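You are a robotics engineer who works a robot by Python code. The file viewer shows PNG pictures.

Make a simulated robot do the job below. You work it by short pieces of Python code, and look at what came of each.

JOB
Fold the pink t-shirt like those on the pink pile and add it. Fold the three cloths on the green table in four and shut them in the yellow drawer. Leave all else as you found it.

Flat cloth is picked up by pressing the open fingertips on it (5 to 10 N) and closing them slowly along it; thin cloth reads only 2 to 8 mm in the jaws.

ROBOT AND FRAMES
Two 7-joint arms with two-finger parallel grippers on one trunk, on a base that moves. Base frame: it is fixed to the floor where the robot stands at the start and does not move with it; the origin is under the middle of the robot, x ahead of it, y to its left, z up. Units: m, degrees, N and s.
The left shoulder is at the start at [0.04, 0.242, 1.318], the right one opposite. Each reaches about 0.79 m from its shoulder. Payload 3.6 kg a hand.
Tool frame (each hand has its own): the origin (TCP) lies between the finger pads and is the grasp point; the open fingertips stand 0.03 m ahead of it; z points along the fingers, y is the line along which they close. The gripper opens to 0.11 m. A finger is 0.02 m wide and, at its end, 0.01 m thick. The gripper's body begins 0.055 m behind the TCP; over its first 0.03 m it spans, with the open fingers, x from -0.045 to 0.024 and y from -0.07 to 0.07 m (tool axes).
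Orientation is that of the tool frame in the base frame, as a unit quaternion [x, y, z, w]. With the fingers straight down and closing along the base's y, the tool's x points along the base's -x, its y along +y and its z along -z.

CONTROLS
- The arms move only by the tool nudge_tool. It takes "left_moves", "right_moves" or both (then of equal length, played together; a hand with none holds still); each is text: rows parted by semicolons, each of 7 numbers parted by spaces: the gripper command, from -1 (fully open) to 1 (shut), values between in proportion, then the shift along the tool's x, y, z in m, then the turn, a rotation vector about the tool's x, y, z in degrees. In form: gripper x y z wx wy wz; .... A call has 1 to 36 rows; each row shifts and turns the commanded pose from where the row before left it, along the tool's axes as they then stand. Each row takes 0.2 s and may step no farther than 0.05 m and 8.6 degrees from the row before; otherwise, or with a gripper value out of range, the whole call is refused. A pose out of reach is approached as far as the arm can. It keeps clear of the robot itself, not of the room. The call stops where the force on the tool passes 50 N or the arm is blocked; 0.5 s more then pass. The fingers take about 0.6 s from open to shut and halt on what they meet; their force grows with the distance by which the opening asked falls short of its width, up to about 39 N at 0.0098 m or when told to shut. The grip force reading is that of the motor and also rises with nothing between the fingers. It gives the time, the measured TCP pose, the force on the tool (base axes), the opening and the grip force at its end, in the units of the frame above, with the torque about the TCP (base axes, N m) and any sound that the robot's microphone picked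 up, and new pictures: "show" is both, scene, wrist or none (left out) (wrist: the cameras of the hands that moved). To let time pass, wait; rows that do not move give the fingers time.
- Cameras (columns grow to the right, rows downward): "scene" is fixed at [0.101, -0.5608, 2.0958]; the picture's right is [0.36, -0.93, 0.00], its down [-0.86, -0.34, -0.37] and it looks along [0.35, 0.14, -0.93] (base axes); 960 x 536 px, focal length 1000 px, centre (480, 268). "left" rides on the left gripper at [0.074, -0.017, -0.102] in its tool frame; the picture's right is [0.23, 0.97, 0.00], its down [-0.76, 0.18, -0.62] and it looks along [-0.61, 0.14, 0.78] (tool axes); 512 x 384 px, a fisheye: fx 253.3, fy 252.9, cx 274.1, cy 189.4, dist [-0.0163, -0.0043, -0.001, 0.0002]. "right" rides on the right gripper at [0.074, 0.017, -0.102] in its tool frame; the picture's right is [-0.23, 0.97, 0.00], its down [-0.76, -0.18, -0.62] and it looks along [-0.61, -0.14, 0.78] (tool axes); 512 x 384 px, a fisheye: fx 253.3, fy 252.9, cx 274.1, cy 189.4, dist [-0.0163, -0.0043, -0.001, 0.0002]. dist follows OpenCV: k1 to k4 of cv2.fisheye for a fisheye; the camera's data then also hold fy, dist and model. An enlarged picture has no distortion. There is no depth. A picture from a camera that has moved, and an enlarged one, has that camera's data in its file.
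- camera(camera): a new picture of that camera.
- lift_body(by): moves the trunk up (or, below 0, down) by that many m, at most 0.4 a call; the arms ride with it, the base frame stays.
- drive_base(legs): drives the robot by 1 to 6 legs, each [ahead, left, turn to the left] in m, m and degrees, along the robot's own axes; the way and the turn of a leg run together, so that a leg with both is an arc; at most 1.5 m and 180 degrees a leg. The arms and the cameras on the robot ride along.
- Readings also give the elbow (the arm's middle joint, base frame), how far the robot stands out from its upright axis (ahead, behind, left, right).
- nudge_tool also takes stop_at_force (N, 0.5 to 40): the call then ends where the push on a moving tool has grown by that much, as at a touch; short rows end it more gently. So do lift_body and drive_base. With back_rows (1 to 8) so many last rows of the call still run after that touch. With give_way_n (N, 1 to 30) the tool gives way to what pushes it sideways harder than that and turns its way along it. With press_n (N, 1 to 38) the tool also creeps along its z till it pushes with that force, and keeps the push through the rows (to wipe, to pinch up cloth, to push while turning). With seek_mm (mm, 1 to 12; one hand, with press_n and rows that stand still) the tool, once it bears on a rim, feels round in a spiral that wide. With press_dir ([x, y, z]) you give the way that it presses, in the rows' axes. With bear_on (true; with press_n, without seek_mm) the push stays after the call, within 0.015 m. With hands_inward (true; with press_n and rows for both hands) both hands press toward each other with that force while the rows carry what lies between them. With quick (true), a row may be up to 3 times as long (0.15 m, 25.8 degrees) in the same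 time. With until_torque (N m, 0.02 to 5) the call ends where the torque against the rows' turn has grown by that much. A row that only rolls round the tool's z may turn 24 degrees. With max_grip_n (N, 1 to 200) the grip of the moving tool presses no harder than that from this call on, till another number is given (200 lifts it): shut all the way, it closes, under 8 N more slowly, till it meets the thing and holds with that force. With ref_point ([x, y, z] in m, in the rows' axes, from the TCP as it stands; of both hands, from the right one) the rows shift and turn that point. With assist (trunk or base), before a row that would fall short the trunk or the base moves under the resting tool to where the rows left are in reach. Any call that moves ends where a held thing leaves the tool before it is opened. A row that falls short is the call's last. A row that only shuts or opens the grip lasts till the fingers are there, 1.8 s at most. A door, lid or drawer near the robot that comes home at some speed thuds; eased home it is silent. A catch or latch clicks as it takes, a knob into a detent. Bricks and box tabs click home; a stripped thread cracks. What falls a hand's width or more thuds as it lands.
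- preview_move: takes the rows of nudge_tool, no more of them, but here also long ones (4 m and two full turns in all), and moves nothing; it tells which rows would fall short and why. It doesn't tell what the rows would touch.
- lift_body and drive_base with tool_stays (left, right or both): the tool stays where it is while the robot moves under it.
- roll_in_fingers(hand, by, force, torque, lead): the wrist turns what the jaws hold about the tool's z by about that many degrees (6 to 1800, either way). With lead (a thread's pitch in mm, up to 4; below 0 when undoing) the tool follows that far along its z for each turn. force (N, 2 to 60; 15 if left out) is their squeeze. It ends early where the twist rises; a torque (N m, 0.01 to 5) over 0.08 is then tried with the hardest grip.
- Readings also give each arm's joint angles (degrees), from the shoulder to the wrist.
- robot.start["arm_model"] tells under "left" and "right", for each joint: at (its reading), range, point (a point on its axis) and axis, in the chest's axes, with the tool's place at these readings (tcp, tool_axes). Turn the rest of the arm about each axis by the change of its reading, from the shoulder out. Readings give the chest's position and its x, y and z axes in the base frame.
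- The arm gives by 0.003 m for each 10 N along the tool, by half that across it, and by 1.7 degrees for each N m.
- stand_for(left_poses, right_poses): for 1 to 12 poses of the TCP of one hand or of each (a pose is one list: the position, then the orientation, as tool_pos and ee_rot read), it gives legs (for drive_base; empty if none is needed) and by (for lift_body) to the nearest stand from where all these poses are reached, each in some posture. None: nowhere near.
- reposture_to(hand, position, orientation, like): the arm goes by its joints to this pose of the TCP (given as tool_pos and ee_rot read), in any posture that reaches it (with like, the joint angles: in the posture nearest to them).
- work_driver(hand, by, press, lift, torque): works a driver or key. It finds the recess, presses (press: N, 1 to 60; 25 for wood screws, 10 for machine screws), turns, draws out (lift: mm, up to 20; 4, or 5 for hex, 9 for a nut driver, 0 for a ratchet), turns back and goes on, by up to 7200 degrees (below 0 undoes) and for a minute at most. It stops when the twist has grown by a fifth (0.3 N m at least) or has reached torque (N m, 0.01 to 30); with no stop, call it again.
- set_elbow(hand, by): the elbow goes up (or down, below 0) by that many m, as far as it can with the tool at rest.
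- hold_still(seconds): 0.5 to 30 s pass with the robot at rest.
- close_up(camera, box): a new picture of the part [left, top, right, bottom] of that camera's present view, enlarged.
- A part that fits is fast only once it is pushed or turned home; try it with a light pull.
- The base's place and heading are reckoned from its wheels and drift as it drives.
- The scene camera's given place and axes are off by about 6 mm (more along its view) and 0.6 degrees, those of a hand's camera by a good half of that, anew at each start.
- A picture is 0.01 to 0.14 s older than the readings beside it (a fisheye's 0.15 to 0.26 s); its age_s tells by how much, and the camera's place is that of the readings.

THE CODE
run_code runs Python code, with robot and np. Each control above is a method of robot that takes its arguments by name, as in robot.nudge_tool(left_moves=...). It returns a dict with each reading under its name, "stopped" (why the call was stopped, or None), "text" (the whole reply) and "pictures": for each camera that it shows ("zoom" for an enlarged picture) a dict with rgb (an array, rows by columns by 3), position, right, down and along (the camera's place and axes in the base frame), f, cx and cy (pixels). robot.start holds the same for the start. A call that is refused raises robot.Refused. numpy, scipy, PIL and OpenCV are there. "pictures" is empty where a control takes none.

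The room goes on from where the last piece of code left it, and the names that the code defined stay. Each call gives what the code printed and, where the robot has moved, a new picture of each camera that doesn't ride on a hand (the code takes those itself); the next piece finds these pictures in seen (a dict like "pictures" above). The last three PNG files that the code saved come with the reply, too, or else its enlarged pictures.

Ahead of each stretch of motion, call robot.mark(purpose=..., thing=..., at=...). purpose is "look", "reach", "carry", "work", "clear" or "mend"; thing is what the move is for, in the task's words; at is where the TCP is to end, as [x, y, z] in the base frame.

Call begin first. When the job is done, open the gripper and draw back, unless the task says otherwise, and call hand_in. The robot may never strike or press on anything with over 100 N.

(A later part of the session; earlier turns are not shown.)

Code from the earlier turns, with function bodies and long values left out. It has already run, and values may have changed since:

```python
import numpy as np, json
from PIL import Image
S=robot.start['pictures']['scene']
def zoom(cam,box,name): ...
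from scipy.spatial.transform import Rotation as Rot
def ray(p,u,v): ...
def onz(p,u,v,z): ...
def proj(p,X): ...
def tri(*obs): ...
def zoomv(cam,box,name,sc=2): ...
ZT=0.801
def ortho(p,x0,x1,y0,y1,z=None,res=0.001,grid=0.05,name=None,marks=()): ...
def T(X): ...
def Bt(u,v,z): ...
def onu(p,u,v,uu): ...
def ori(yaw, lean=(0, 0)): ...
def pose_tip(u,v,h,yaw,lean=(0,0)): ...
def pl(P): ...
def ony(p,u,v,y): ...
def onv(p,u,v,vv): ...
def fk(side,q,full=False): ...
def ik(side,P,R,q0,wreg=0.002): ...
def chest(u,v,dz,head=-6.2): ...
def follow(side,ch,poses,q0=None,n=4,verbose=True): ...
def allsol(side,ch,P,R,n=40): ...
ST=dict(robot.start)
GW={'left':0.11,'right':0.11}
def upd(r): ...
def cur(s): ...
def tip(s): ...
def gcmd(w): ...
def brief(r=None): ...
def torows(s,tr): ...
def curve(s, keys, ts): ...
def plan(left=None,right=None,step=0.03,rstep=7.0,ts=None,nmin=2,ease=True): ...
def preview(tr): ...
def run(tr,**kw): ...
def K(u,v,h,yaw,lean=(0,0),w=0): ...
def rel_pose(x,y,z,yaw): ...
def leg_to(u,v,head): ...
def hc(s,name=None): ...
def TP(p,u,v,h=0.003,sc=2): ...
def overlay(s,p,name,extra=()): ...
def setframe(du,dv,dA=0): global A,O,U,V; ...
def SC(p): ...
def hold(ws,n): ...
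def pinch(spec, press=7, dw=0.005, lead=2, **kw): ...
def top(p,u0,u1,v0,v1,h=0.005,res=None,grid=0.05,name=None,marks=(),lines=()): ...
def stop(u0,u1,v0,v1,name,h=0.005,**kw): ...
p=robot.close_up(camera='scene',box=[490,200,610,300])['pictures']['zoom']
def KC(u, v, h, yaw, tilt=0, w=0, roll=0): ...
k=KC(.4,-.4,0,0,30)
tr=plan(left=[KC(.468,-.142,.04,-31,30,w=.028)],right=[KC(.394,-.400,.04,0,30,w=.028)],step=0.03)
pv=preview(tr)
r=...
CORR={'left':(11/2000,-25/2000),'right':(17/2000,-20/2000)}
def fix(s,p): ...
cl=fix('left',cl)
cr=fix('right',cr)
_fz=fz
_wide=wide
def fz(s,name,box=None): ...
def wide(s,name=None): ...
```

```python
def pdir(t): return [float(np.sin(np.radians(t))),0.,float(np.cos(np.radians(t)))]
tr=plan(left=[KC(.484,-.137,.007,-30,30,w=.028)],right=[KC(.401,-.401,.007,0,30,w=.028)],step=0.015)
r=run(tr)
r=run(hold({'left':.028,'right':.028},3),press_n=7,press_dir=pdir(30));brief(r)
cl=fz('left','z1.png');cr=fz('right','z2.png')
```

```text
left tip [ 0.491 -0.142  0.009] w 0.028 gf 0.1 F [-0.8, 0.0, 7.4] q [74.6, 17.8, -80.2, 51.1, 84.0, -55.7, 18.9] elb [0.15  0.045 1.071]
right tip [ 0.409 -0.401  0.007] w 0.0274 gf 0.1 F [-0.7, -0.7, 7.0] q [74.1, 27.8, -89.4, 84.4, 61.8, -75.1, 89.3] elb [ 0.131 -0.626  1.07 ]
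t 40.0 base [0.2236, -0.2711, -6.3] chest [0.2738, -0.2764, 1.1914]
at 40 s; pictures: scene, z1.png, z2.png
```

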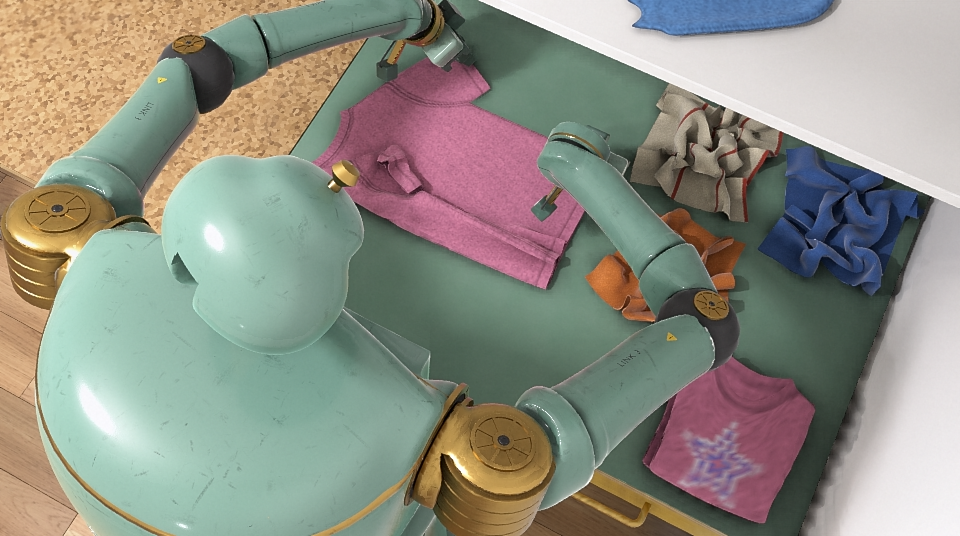

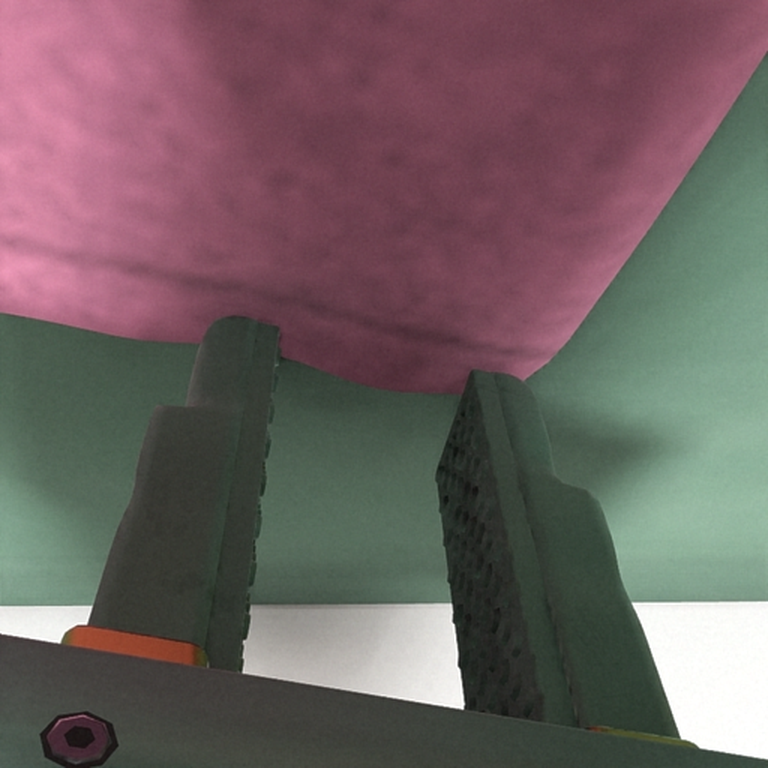

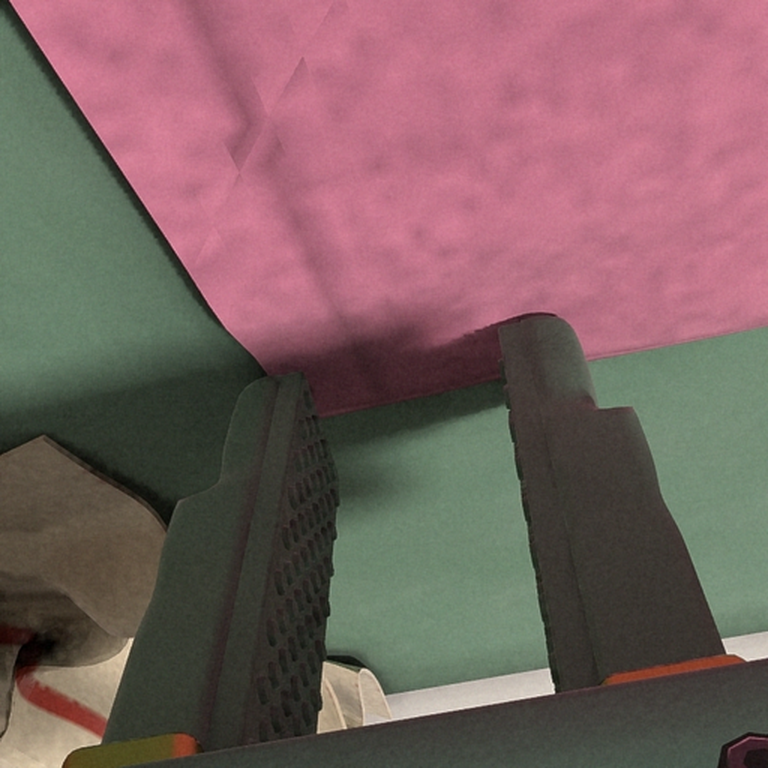

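```python
robot.mark(purpose='work',thing='pink t-shirt',at=Bt(.47,-.14,.835).tolist())
r=pinch({'left':-0.6,'right':0.8},lead=1,press_dir=pdir(30));brief(r)
cl=fz('left','z1.png');cr=fz('right','z2.png')
```

```text
left tip [ 0.488 -0.148  0.009] w 0.0045 gf 4.8 F [-1.5, 0.6, 7.7] q [74.5, 18.0, -80.6, 53.0, 82.2, -55.9, 21.7] elb [0.149 0.046 1.07 ]
right tip [ 0.409 -0.392  0.007] w 0.0025 gf 39.2 F [-0.3, -0.8, 6.8] q [74.0, 26.4, -89.3, 83.8, 61.9, -76.1, 90.5] elb [ 0.133 -0.618  1.069]
t 46.8 base [0.2236, -0.2711, -6.3] chest [0.2739, -0.2765, 1.1912]
at 47 s; pictures: scene, z1.png, z2.png
```

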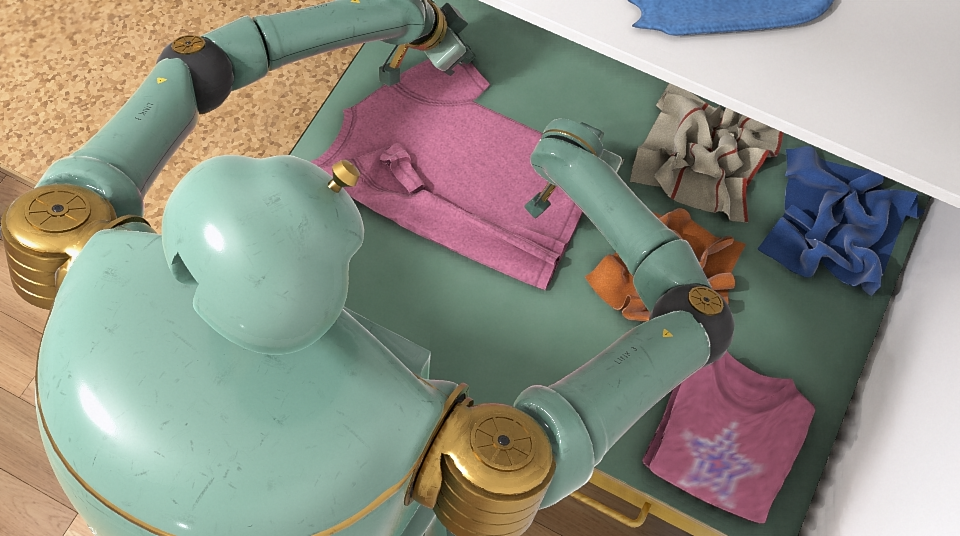

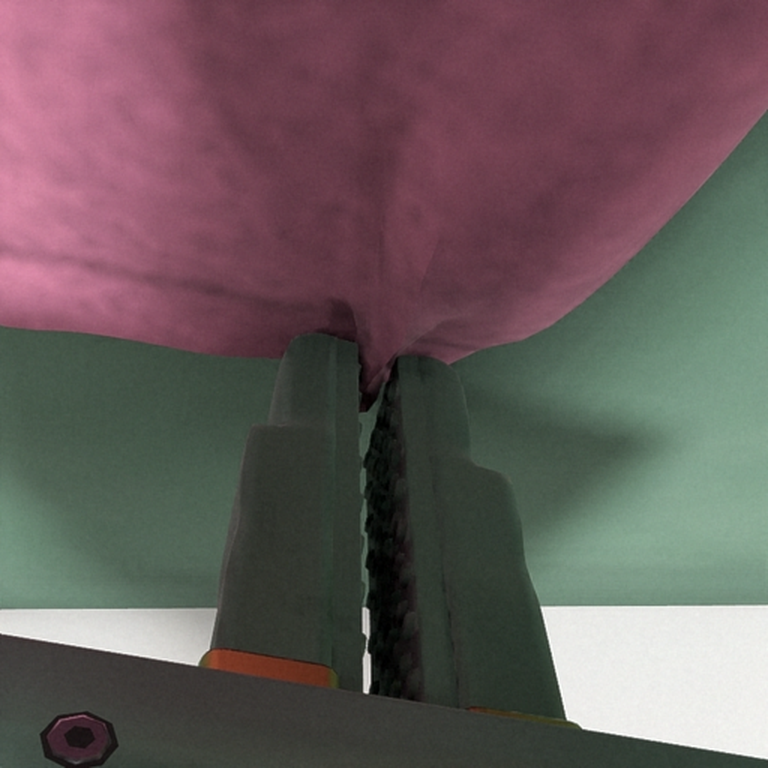

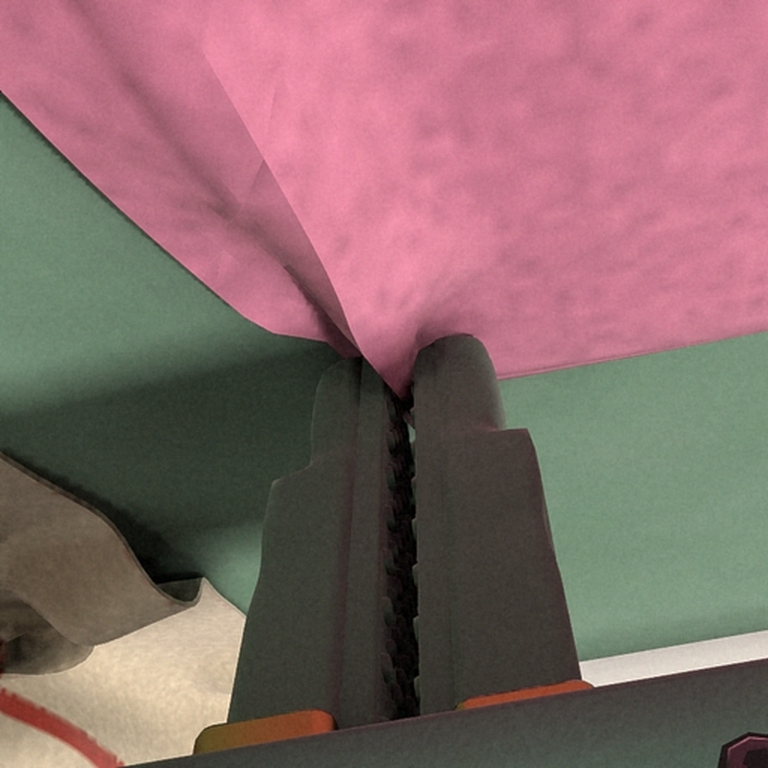

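```python
print(r['text'])
r2=robot.camera(camera='left');print(r2['text'])
```

```text
time_s: 46.8
left_tool_pos: [0.9122, -0.2217, 0.836]
left_ee_rot: [0.3, 0.918, -0.082, 0.247]
left_ft_force: [-1.5, 0.6, 7.7]
left_mean force: [-1.47, 0.51, 6.92]
left_torque: [0.04, -0.02, 0.02]
left_gripper_width: 0.0045
left_grip_force: 4.8
left_joint angles: [74.5, 18.0, -80.6, 53.0, 82.2, -55.9, 21.7]
left_elbow: [0.608, -0.001, 1.07]
right_tool_pos: [0.8045, -0.4633, 0.8343]
right_ee_rot: [0.054, 0.964, -0.015, 0.26]
right_ft_force: [-0.3, -0.8, 6.8]
right_mean force: [-0.44, -1.01, 6.72]
right_torque: [-0.05, 0.01, 0.04]
right_gripper_width: 0.0025
right_grip_force: 39.2
right_joint angles: [74.0, 26.4, -89.3, 83.8, 61.9, -76.1, 90.5]
right_elbow: [0.5211, -0.6601, 1.0689]
left joints allow a turn about the tool's z of: [190.0, -150.0]
right joints allow a turn about the tool's z of: [130.0, -280.0]
trunk travel left (down, up): [-0.304, 0.459]
robot x, y, heading: [0.2236, -0.2711, -6.3]
stands out: [0.7, 0.33, 0.38, 0.42]
chest position: [0.2739, -0.2765, 1.1912]
chest axes: [[0.9839, -0.1079, -0.1427], [0.109, 0.994, 0.0], [0.1419, -0.0156, 0.9898]]
taken
at 47 s; pictures: none, as the robot has not moved
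```

```python
r=run(hold({'left':0},2));brief(r)
cl=fz('left','z1.png')
```

```text
left tip [ 0.488 -0.148  0.009] w 0.0045 gf 4.5 F [-1.6, 0.6, 7.6] q [74.5, 18.0, -80.6, 53.0, 82.2, -55.9, 21.7] elb [0.149 0.046 1.07 ]
right tip [ 0.409 -0.392  0.007] w 0.0025 gf 38.9 F [-0.5, -1.0, 6.5] q [74.0, 26.4, -89.3, 83.8, 61.9, -76.1, 90.5] elb [ 0.133 -0.618  1.069]
t 47.3 base [0.2237, -0.2711, -6.3] chest [0.2739, -0.2765, 1.1912]
at 47 s; pictures: scene, z1.png
```

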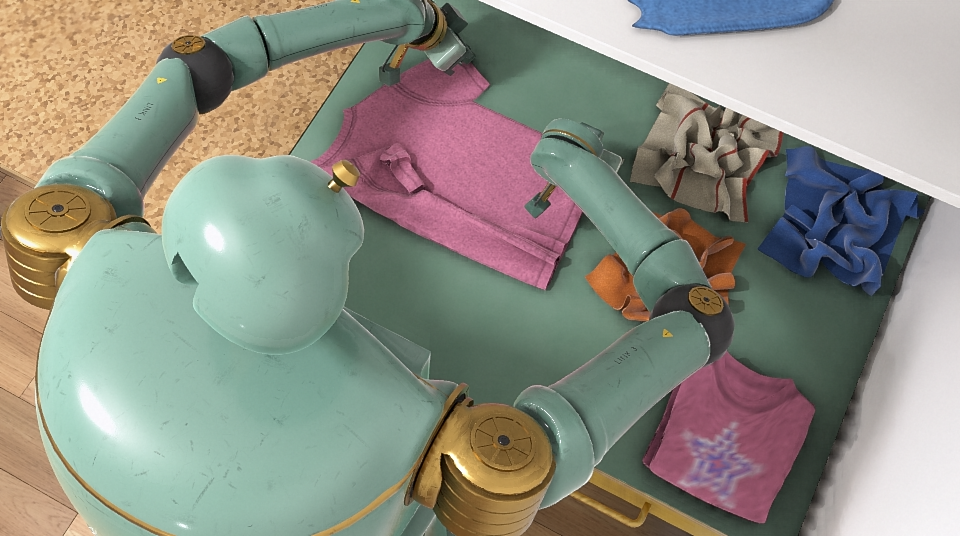

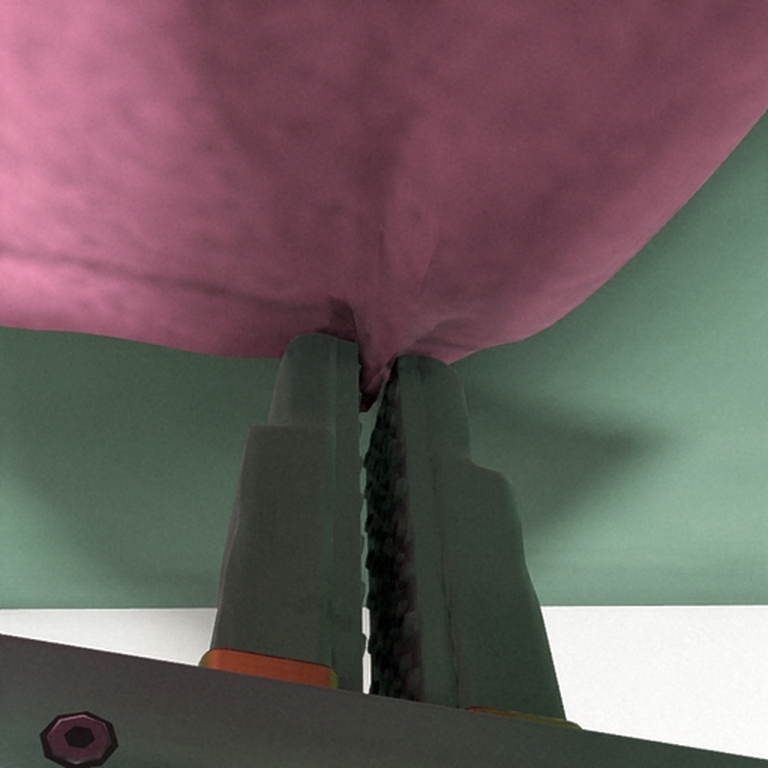

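```python
robot.mark(purpose='work',thing='pink t-shirt',at=Bt(.25,-.137,.85).tolist())
tr=plan(left=[KC(.445,-.142,.042,-24,30),KC(.385,-.14,.078,-8,31),KC(.315,-.137,.066,10,32),KC(.25,-.134,.026,22,33)],
        right=[KC(.386,-.393,.019,0,31),KC(.36,-.395,.038,0,35),KC(.327,-.396,.034,0,39),KC(.298,-.397,.016,0,42)],step=0.018)
pv=preview(tr)
if 'every row is in reach' in pv['text']:
    r=run(tr);brief(r)
    stop(0.1,0.52,-0.5,0.02,'z1.png',lines=[[(.338,0),(.338,-.5)]])
    cl=fz('left','z2.png',[110,30,430,260]);cr=fz('right','z3.png',[130,30,410,260])
```

```text
every row is in reach
left tip [ 0.258 -0.13   0.028] w 0.0042 gf 4.0 F [0.1, -0.5, 0.6] q [70.9, 30.4, -94.8, 117.4, 70.3, -119.7, 151.3] elb [0.118 0.11  1.055]
right tip [ 0.305 -0.396  0.018] w 0.0025 gf 39.2 F [-0.2, 0.4, 0.9] q [66.1, 37.4, -93.2, 115.1, 42.1, -92.2, 116.7] elb [ 0.091 -0.672  1.045]
t 51.3 base [0.2237, -0.2711, -6.3] chest [0.2757, -0.2766, 1.1899]
at 52 s; pictures: scene, z1.png, z2.png, z3.png
```

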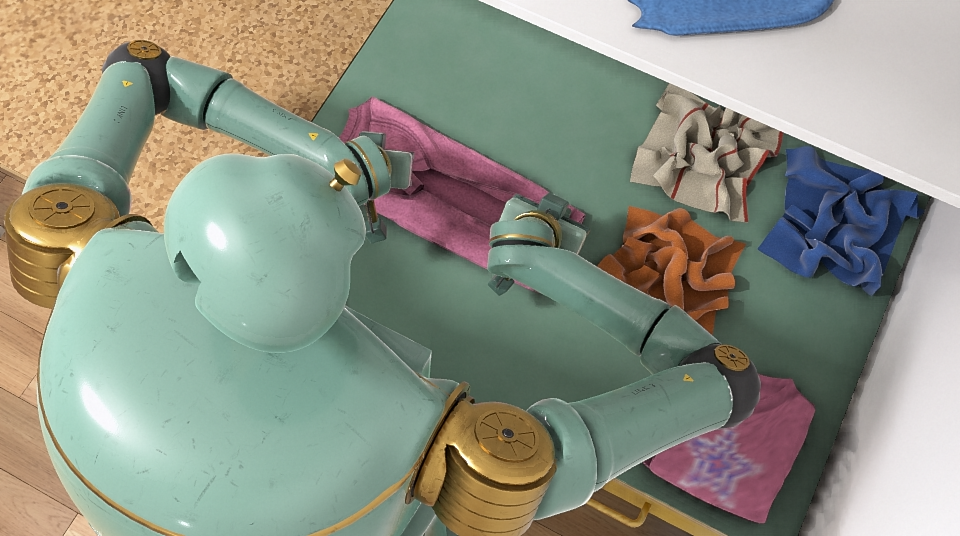

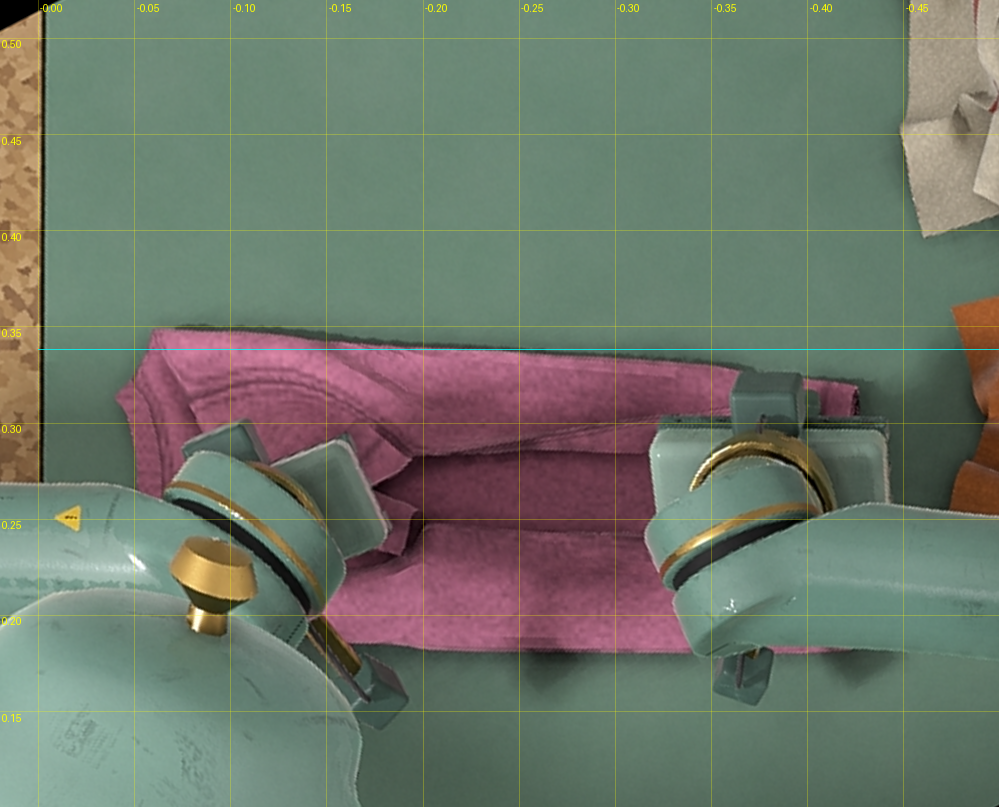

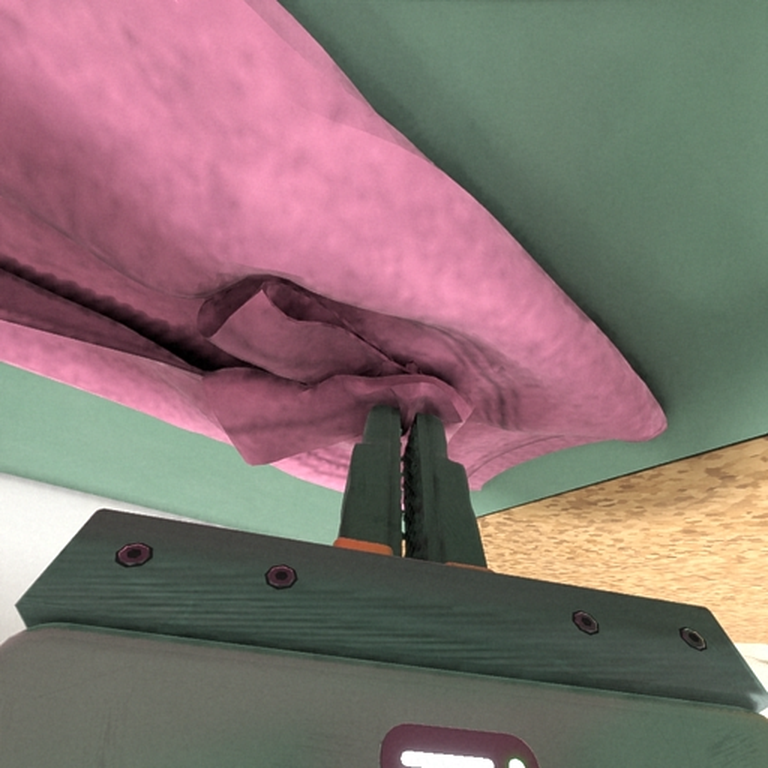

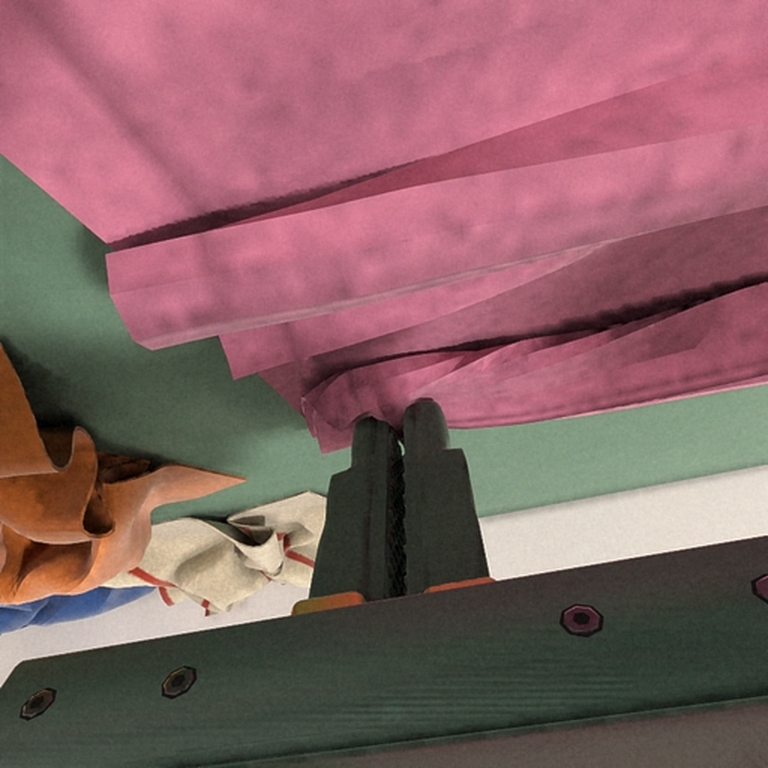

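```python
print(pv.keys())
def chnow(): return np.array(ST['chest position']),np.array(ST['chest axes']).T
def predict(tr,ch=None,q0=None,every=1,show=True):
    c,C=ch or chnow();out={}
    for s,t in tr.items():
        q=np.array(ST[s+'_joint angles'] if q0 is None else q0[s]);E=[];Wp=[];err=[];Q=[]
        for P,R,w in t[::every]+[t[-1]]:
            q,ep,er=ik(s,C.T@(P-c),C.T@R,q);pts=fk(s,q,True)[2]
            E.append(T(C@pts[3]+c));Wp.append(T(C@pts[5]+c));err.append((ep,er));Q.append(q)
        E=np.array(E);Wp=np.array(Wp);err=np.array(err);Q=np.array(Q)
        if show: print(s,'end q',q.round(0),'maxerr',err.max(0).round(3),'elbow v min %.3f z %.2f..%.2f u max %.2f'%(E[:,1].min(),E[:,2].min(),E[:,2].max(),E[:,0].max()),'end elbow',E[-1],'wrist end',Wp[-1],'z max %.2f'%Wp[:,2].max())
        out[s]=q
    return out
tr=plan(left=[KC(.245,-.134,.026,22,33,w=.026),KC(.24,-.14,.06,15,22,w=.03),KC(.25,-.20,.10,0,5,w=.03)],
        right=[KC(.293,-.397,.017,0,42,w=.026),KC(.29,-.41,.055,0,35,w=.03),KC(.40,-.575,.11,15,25,w=.03)],step=0.03,ts=[0,.15,.4,1])
predict(tr);preview(tr)
```

```text
dict_keys(['stopped', 'text', 'every row is in reach', 'pictures'])
left end q [  81.   24.  -82.  104.  108. -115.  117.] maxerr [0. 0.] elbow v min 0.077 z 1.06..1.10 u max 0.15 end elbow [0.153 0.077 1.104] wrist end [ 0.237 -0.2    1.121] z max 1.12
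right end q [ 82.  54. -79.  90.  92. -76.  44.] maxerr [0. 0.] elbow v min -0.742 z 1.05..1.13 u max 0.10 end elbow [ 0.068 -0.739  1.133] wrist end [ 0.319 -0.597  1.115] z max 1.11
every row is in reach
at 52 s; pictures: scene
```

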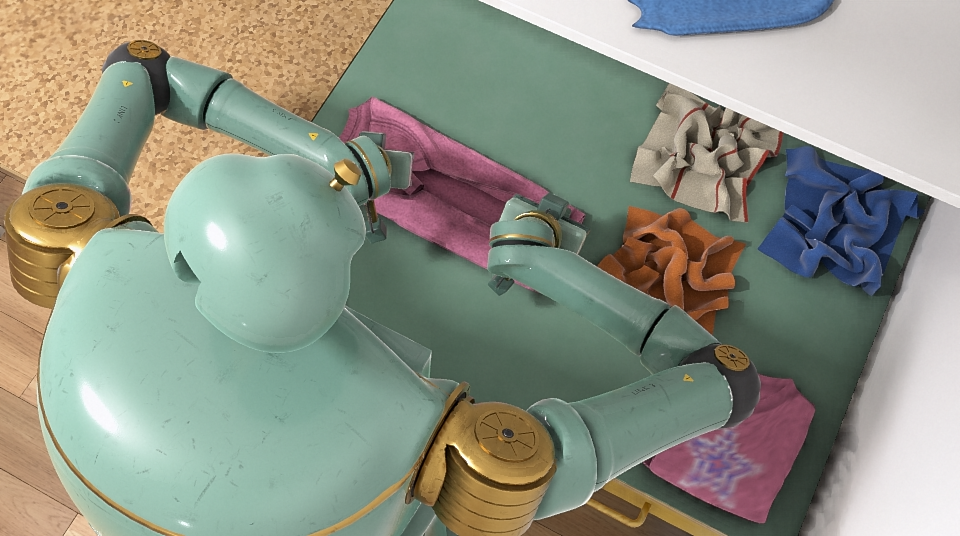

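```python
def cat(*trs):
    return {s:sum([t[s] for t in trs],[]) for s in trs[0]}
robot.mark(purpose='clear',thing='pink t-shirt',at=Bt(.25,-.33,.92).tolist())
r=run(plan(left=[KC(.243,-.134,.026,22,33,w=.026)],right=[KC(.294,-.397,.017,0,42,w=.026)],nmin=3))
tr=plan(left=[KC(.24,-.14,.06,15,24,w=.03),KC(.25,-.22,.10,5,8,w=.03),KC(.25,-.32,.095,0,0,w=.03)],
        right=[KC(.292,-.405,.055,0,35,w=.03),KC(.335,-.49,.10,5,22,w=.03),KC(.40,-.585,.11,12,12,w=.03)],step=0.035,ts=[0,.2,.6,1])
r=run(tr);brief(r)
stop(0.1,0.52,-0.5,0.02,'z1.png')
wl=wide('left','z2.png');wr=wide('right','z3.png')
```

```text
left tip [ 0.251 -0.319  0.095] w 0.0291 gf 0.0 F [0.1, -0.2, -0.3] q [82.4, 1.9, -83.3, 83.0, 111.3, -115.1, 117.5] elb [ 0.169 -0.041  1.105]
right tip [ 0.408 -0.584  0.112] w 0.0297 gf 0.2 F [-0.2, 0.0, 0.1] q [84.4, 46.4, -78.3, 77.2, 104.0, -92.6, 45.9] elb [ 0.097 -0.712  1.136]
t 55.9 base [0.2237, -0.2711, -6.3] chest [0.2759, -0.2767, 1.1898]
at 56 s; pictures: scene, z1.png, z2.png, z3.png
```

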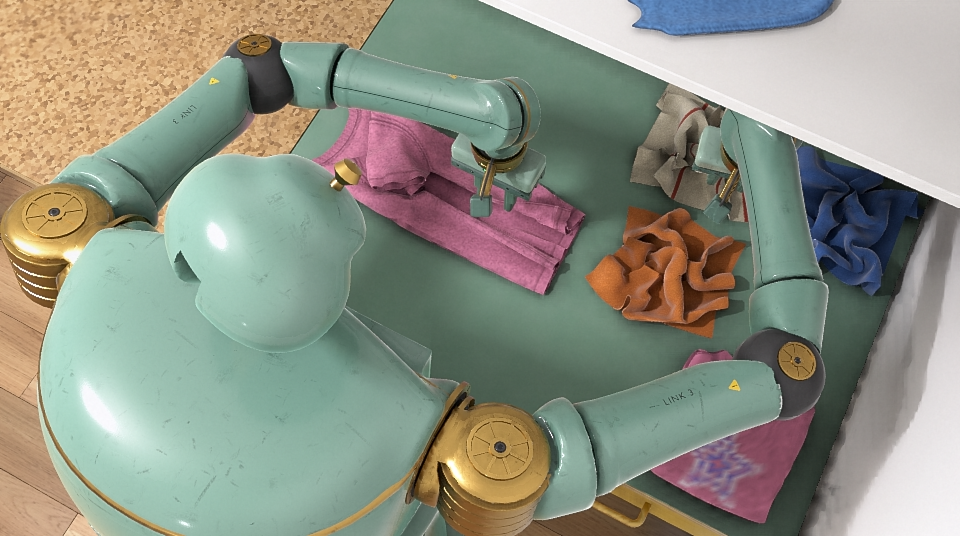

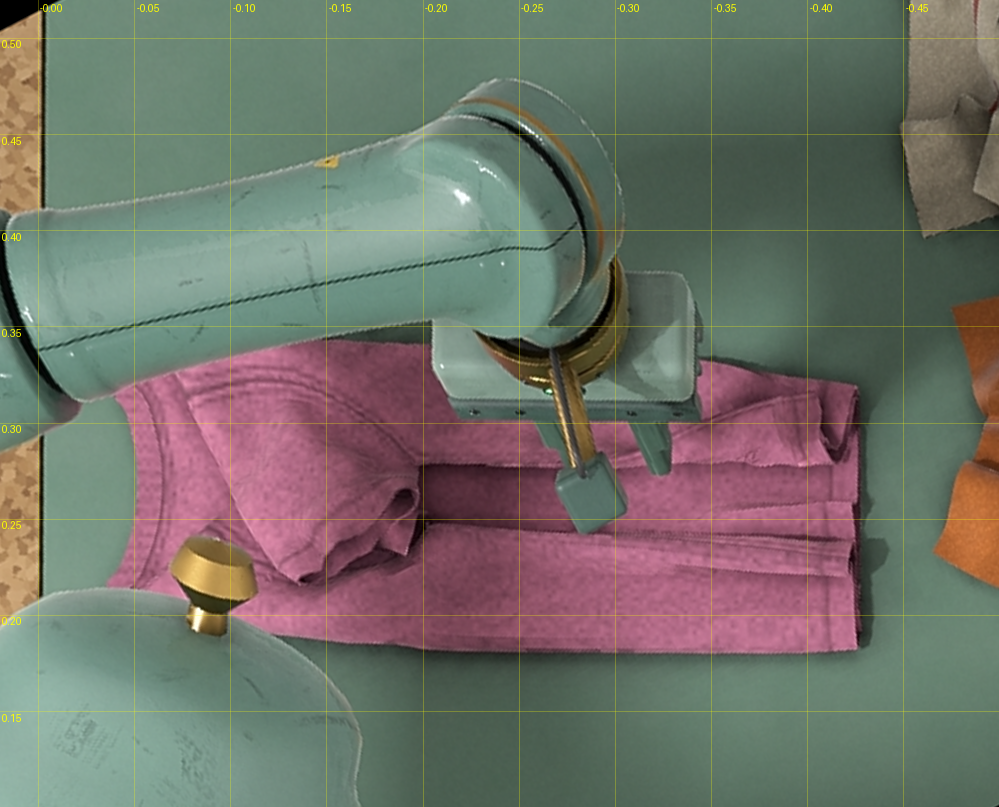

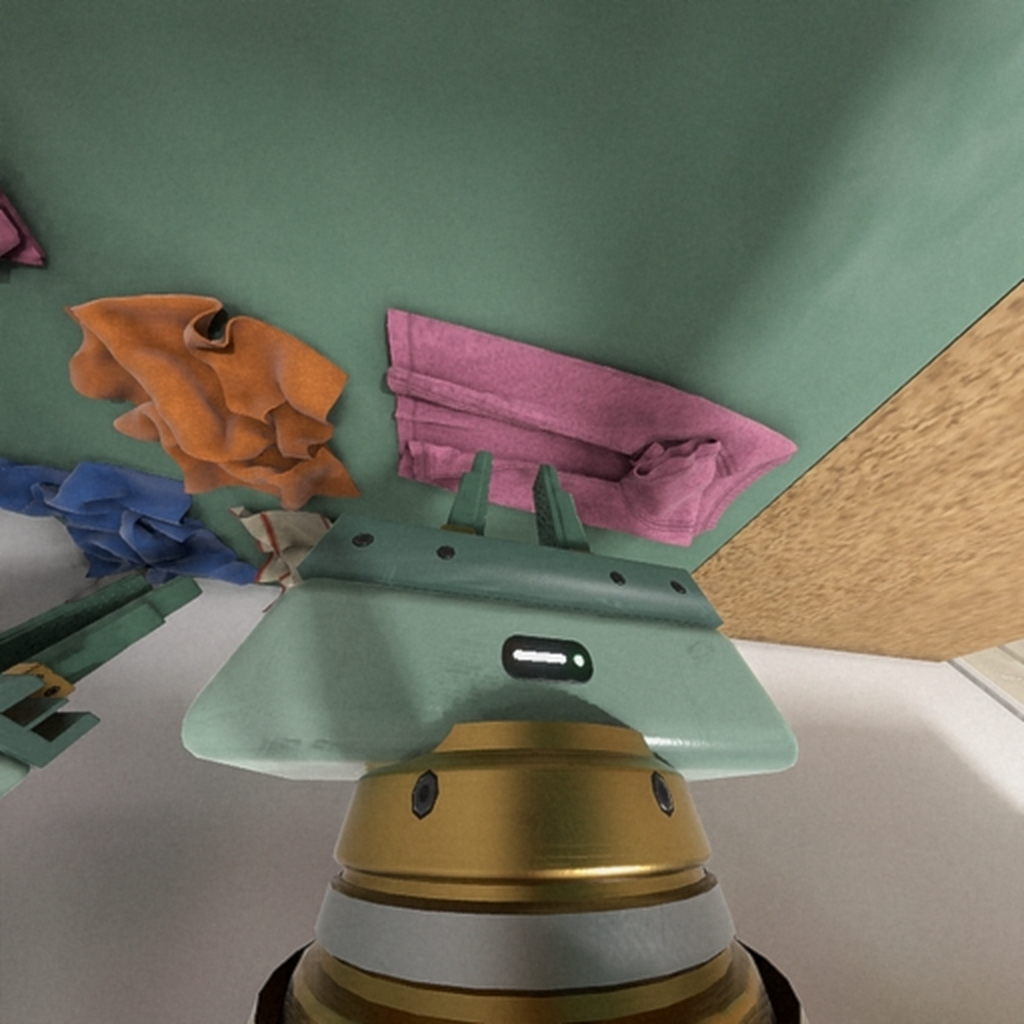

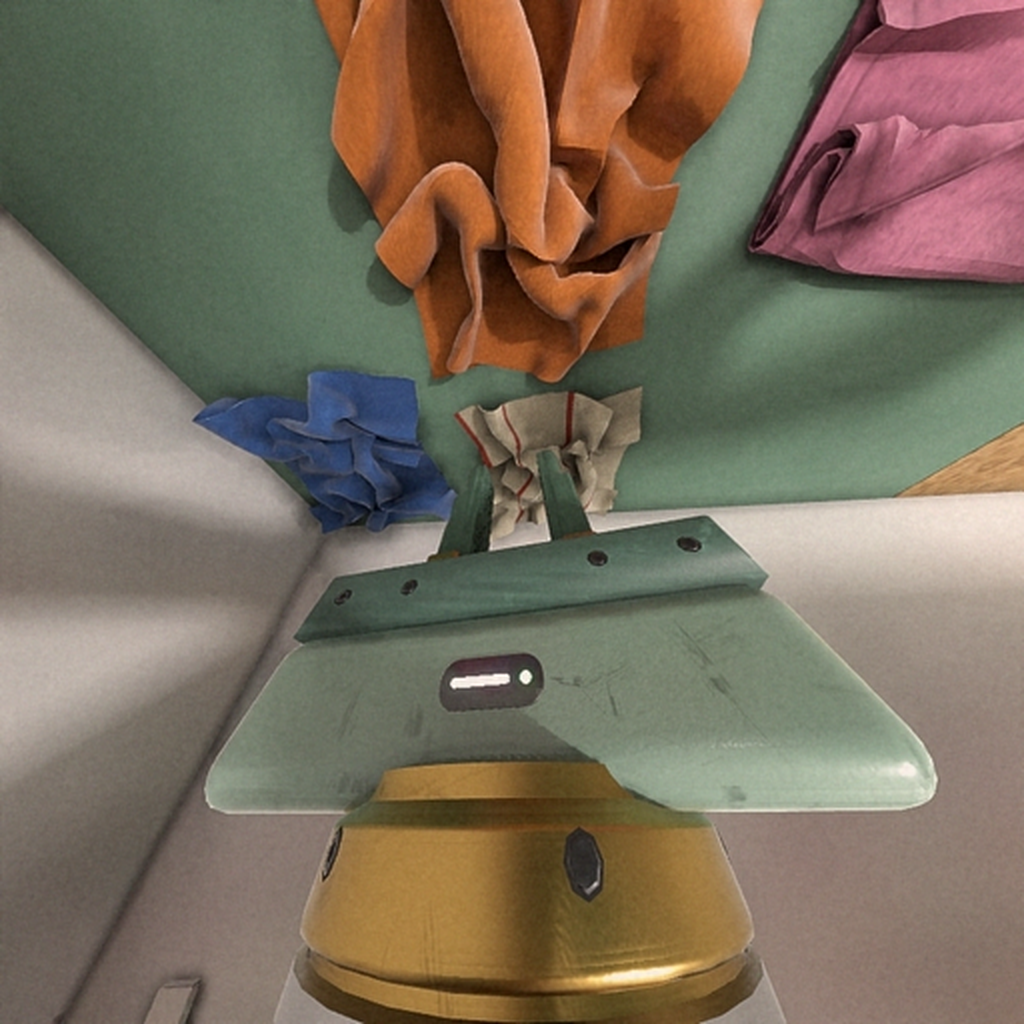

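```python
for n,uv in dict(hemN=(388,309),hemF=(399,476),neckN=(797,449),edge1=(1024,280),edge2=(700,566),farleft=(945,661),org=(360,497)).items(): print('L',n,TP(wl,*uv,h=0.005 if n[0] in 'hn' else 0))
for n,uv in dict(hemF=(752,246),grayNL=(643,386),grayNR=(455,414),blueNL=(414,380),blueNR=(192,420),wall1=(0,207),corner=(325,535),far1=(896,497),orFL=(643,338),orFR=(432,378)).items(): print('R',n,TP(wr,*uv,h=0.002))
Sc=SC(S)
for n,uv in dict(grayNL=(1260,364),grayNR=(1497,443),blueNL=(1517,497),blueNR=(1745,591),orFL=(1258,412),orFR=(1493,486),orNL=(1171,554),orNR=(1424,676)).items(): print('S',n,TP(Sc,*uv,h=0.002))
top(wl,0.1,0.45,-0.5,0.02,name='z1.png',h=0.006)
```

```text
L hemN [ 0.192 -0.424]
L hemF [ 0.333 -0.426]
L neckN [ 0.212 -0.039]
L edge1 [0.079 0.001]
L edge2 [0.397 0.004]
L farleft [0.58  0.853]
L org [ 0.377 -0.475]
R hemF [ 0.321 -0.423]
R grayNL [ 0.406 -0.459]
R grayNR [ 0.427 -0.635]
R blueNL [ 0.395 -0.664]
R blueNR [ 0.423 -0.88 ]
R wall1 [ 0.3   -0.854]
R corner [ 0.618 -0.876]
R far1 [0.588 0.012]
R orFL [ 0.369 -0.474]
R orFR [ 0.393 -0.648]
S grayNL [ 0.397 -0.461]
S grayNR [ 0.417 -0.636]
S blueNL [ 0.385 -0.664]
S blueNR [ 0.391 -0.83 ]
S orFL [ 0.361 -0.475]
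S orFR [ 0.385 -0.646]
S orNL [ 0.234 -0.467]
S orNR [ 0.233 -0.657]
at 56 s; pictures: z1.png
```

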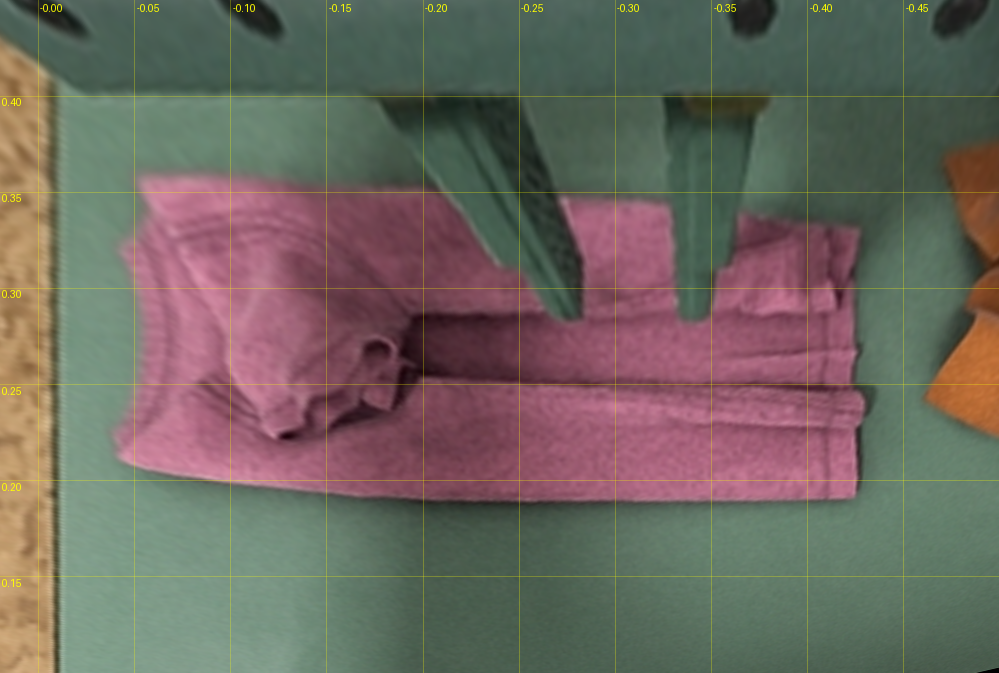

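```python
setframe(0.009,0.001)
robot.mark(purpose='reach',thing='pink t-shirt',at=Bt(.254,-.403,.835).tolist())
tr=plan(left=[K(.252,-.39,.045,-2,w=.032),K(.255,-.403,.010,-3,w=.032)],step=0.022,ts=[0,.65,1])
predict(tr);r=run(tr)
r=run(hold({'left':.032},4),press_n=7);brief(r)
cl=fz('left','z1.png')
```

```text
left end q [  74.  -19.  -85.   49.   96. -102.   96.] maxerr [0. 0.] elbow v min -0.150 z 1.07..1.10 u max 0.16 end elbow [ 0.121 -0.15   1.072] wrist end [ 0.255 -0.403  1.031] z max 1.11
left tip [ 0.254 -0.404  0.003] w 0.0311 gf 0.0 F [0.5, -0.9, 7.2] q [73.1, -19.0, -84.3, 47.2, 94.7, -101.1, 95.0] elb [ 0.118 -0.152  1.068]
right tip [ 0.399 -0.584  0.112] w 0.0297 gf 0.1 F [-0.1, 0.2, 0.4] q [84.4, 46.3, -78.4, 77.2, 104.0, -92.6, 46.0] elb [ 0.088 -0.713  1.136]
t 59.1 base [0.2237, -0.2711, -6.3] chest [0.2752, -0.2769, 1.19]
at 59 s; pictures: scene, z1.png
```

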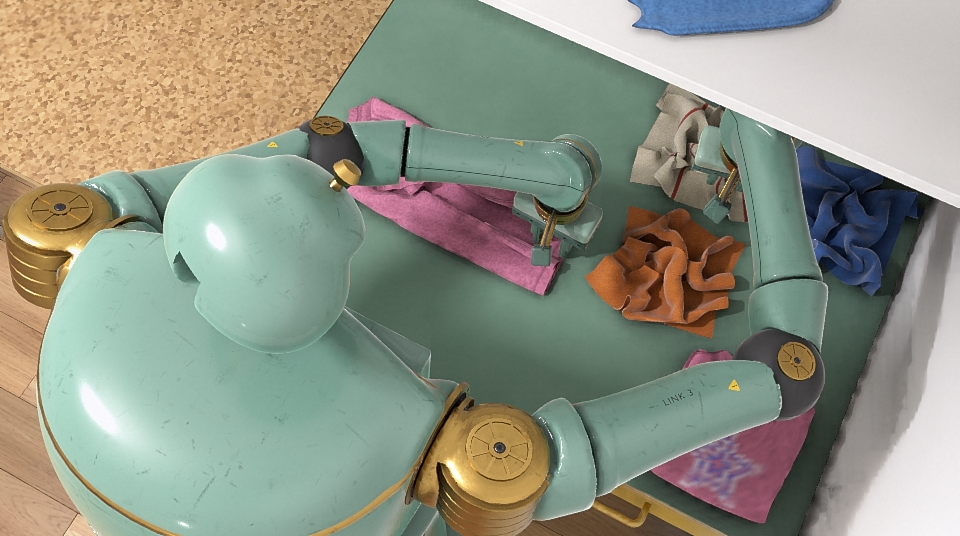

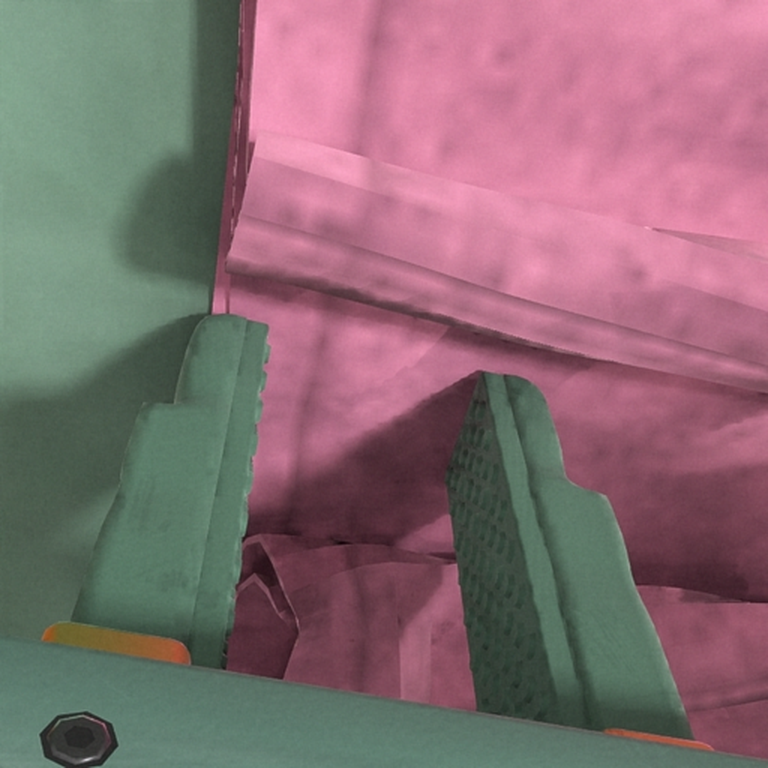

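```python
def pinch(spec,press=7,dw=0.006,lead=1,wend=0.009,**kw):
    n=int(np.ceil((max(GW[s] for s in spec)-wend)/dw));tr={}
    for s,sh in spec.items():
        P,R=cur(s);w0=GW[s];t=[(P,R,w0)]*lead
        y=R[:,1].copy();y[2]=0
        for k in range(1,n+1):
            w=w0+(wend-w0)*k/n;t.append((P+y*sh*(w0-w)/2,R,w))
        t+=[(P+y*sh*(w0-wend+0.004)/2,R,0)]*2;tr[s]=t
    return run(tr,press_n=press,**kw)
robot.mark(purpose='work',thing='pink t-shirt',at=Bt(.27,-.09,.86).tolist())
r=pinch({'left':0.8});brief(r)
cl=fz('left','z1.png')
if ST['left_gripper_width']>0.002:
    tr=plan(left=[K(.256,-.35,.05,-3,(0,4)),K(.258,-.305,.095,-3,(0,9))],step=0.02)
    r=run(tr);brief(r)
    wl=wide('left','z2.png');wr=wide('right','z3.png')
```

```text
left tip [ 0.255 -0.394  0.004] w 0.0034 gf 10.4 F [-0.9, -1.8, 5.6] q [73.0, -16.3, -84.3, 51.2, 95.0, -101.8, 96.2] elb [ 0.123 -0.139  1.065]
right tip [ 0.399 -0.585  0.112] w 0.0297 gf 0.0 F [-0.3, 0.2, 0.5] q [84.5, 46.3, -78.4, 77.2, 104.0, -92.6, 46.0] elb [ 0.088 -0.713  1.136]
t 60.8 base [0.2237, -0.2711, -6.3] chest [0.2755, -0.2771, 1.1898]
left tip [ 0.258 -0.304  0.092] w 0.0031 gf 10.4 F [0.1, -0.3, -0.6] q [78.6, 9.2, -78.4, 86.9, 106.4, -107.5, 106.3] elb [ 1.550e-01 -1.000e-03  1.087e+00]
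right tip [ 0.399 -0.584  0.112] w 0.0297 gf 0.0 F [-0.1, -0.3, 0.5] q [84.5, 46.4, -78.4, 77.3, 104.0, -92.6, 46.1] elb [ 0.088 -0.713  1.136]
t 63.1 base [0.2237, -0.2711, -6.3] chest [0.276, -0.277, 1.1899]
at 64 s; pictures: scene, z1.png, z2.png, z3.png
```

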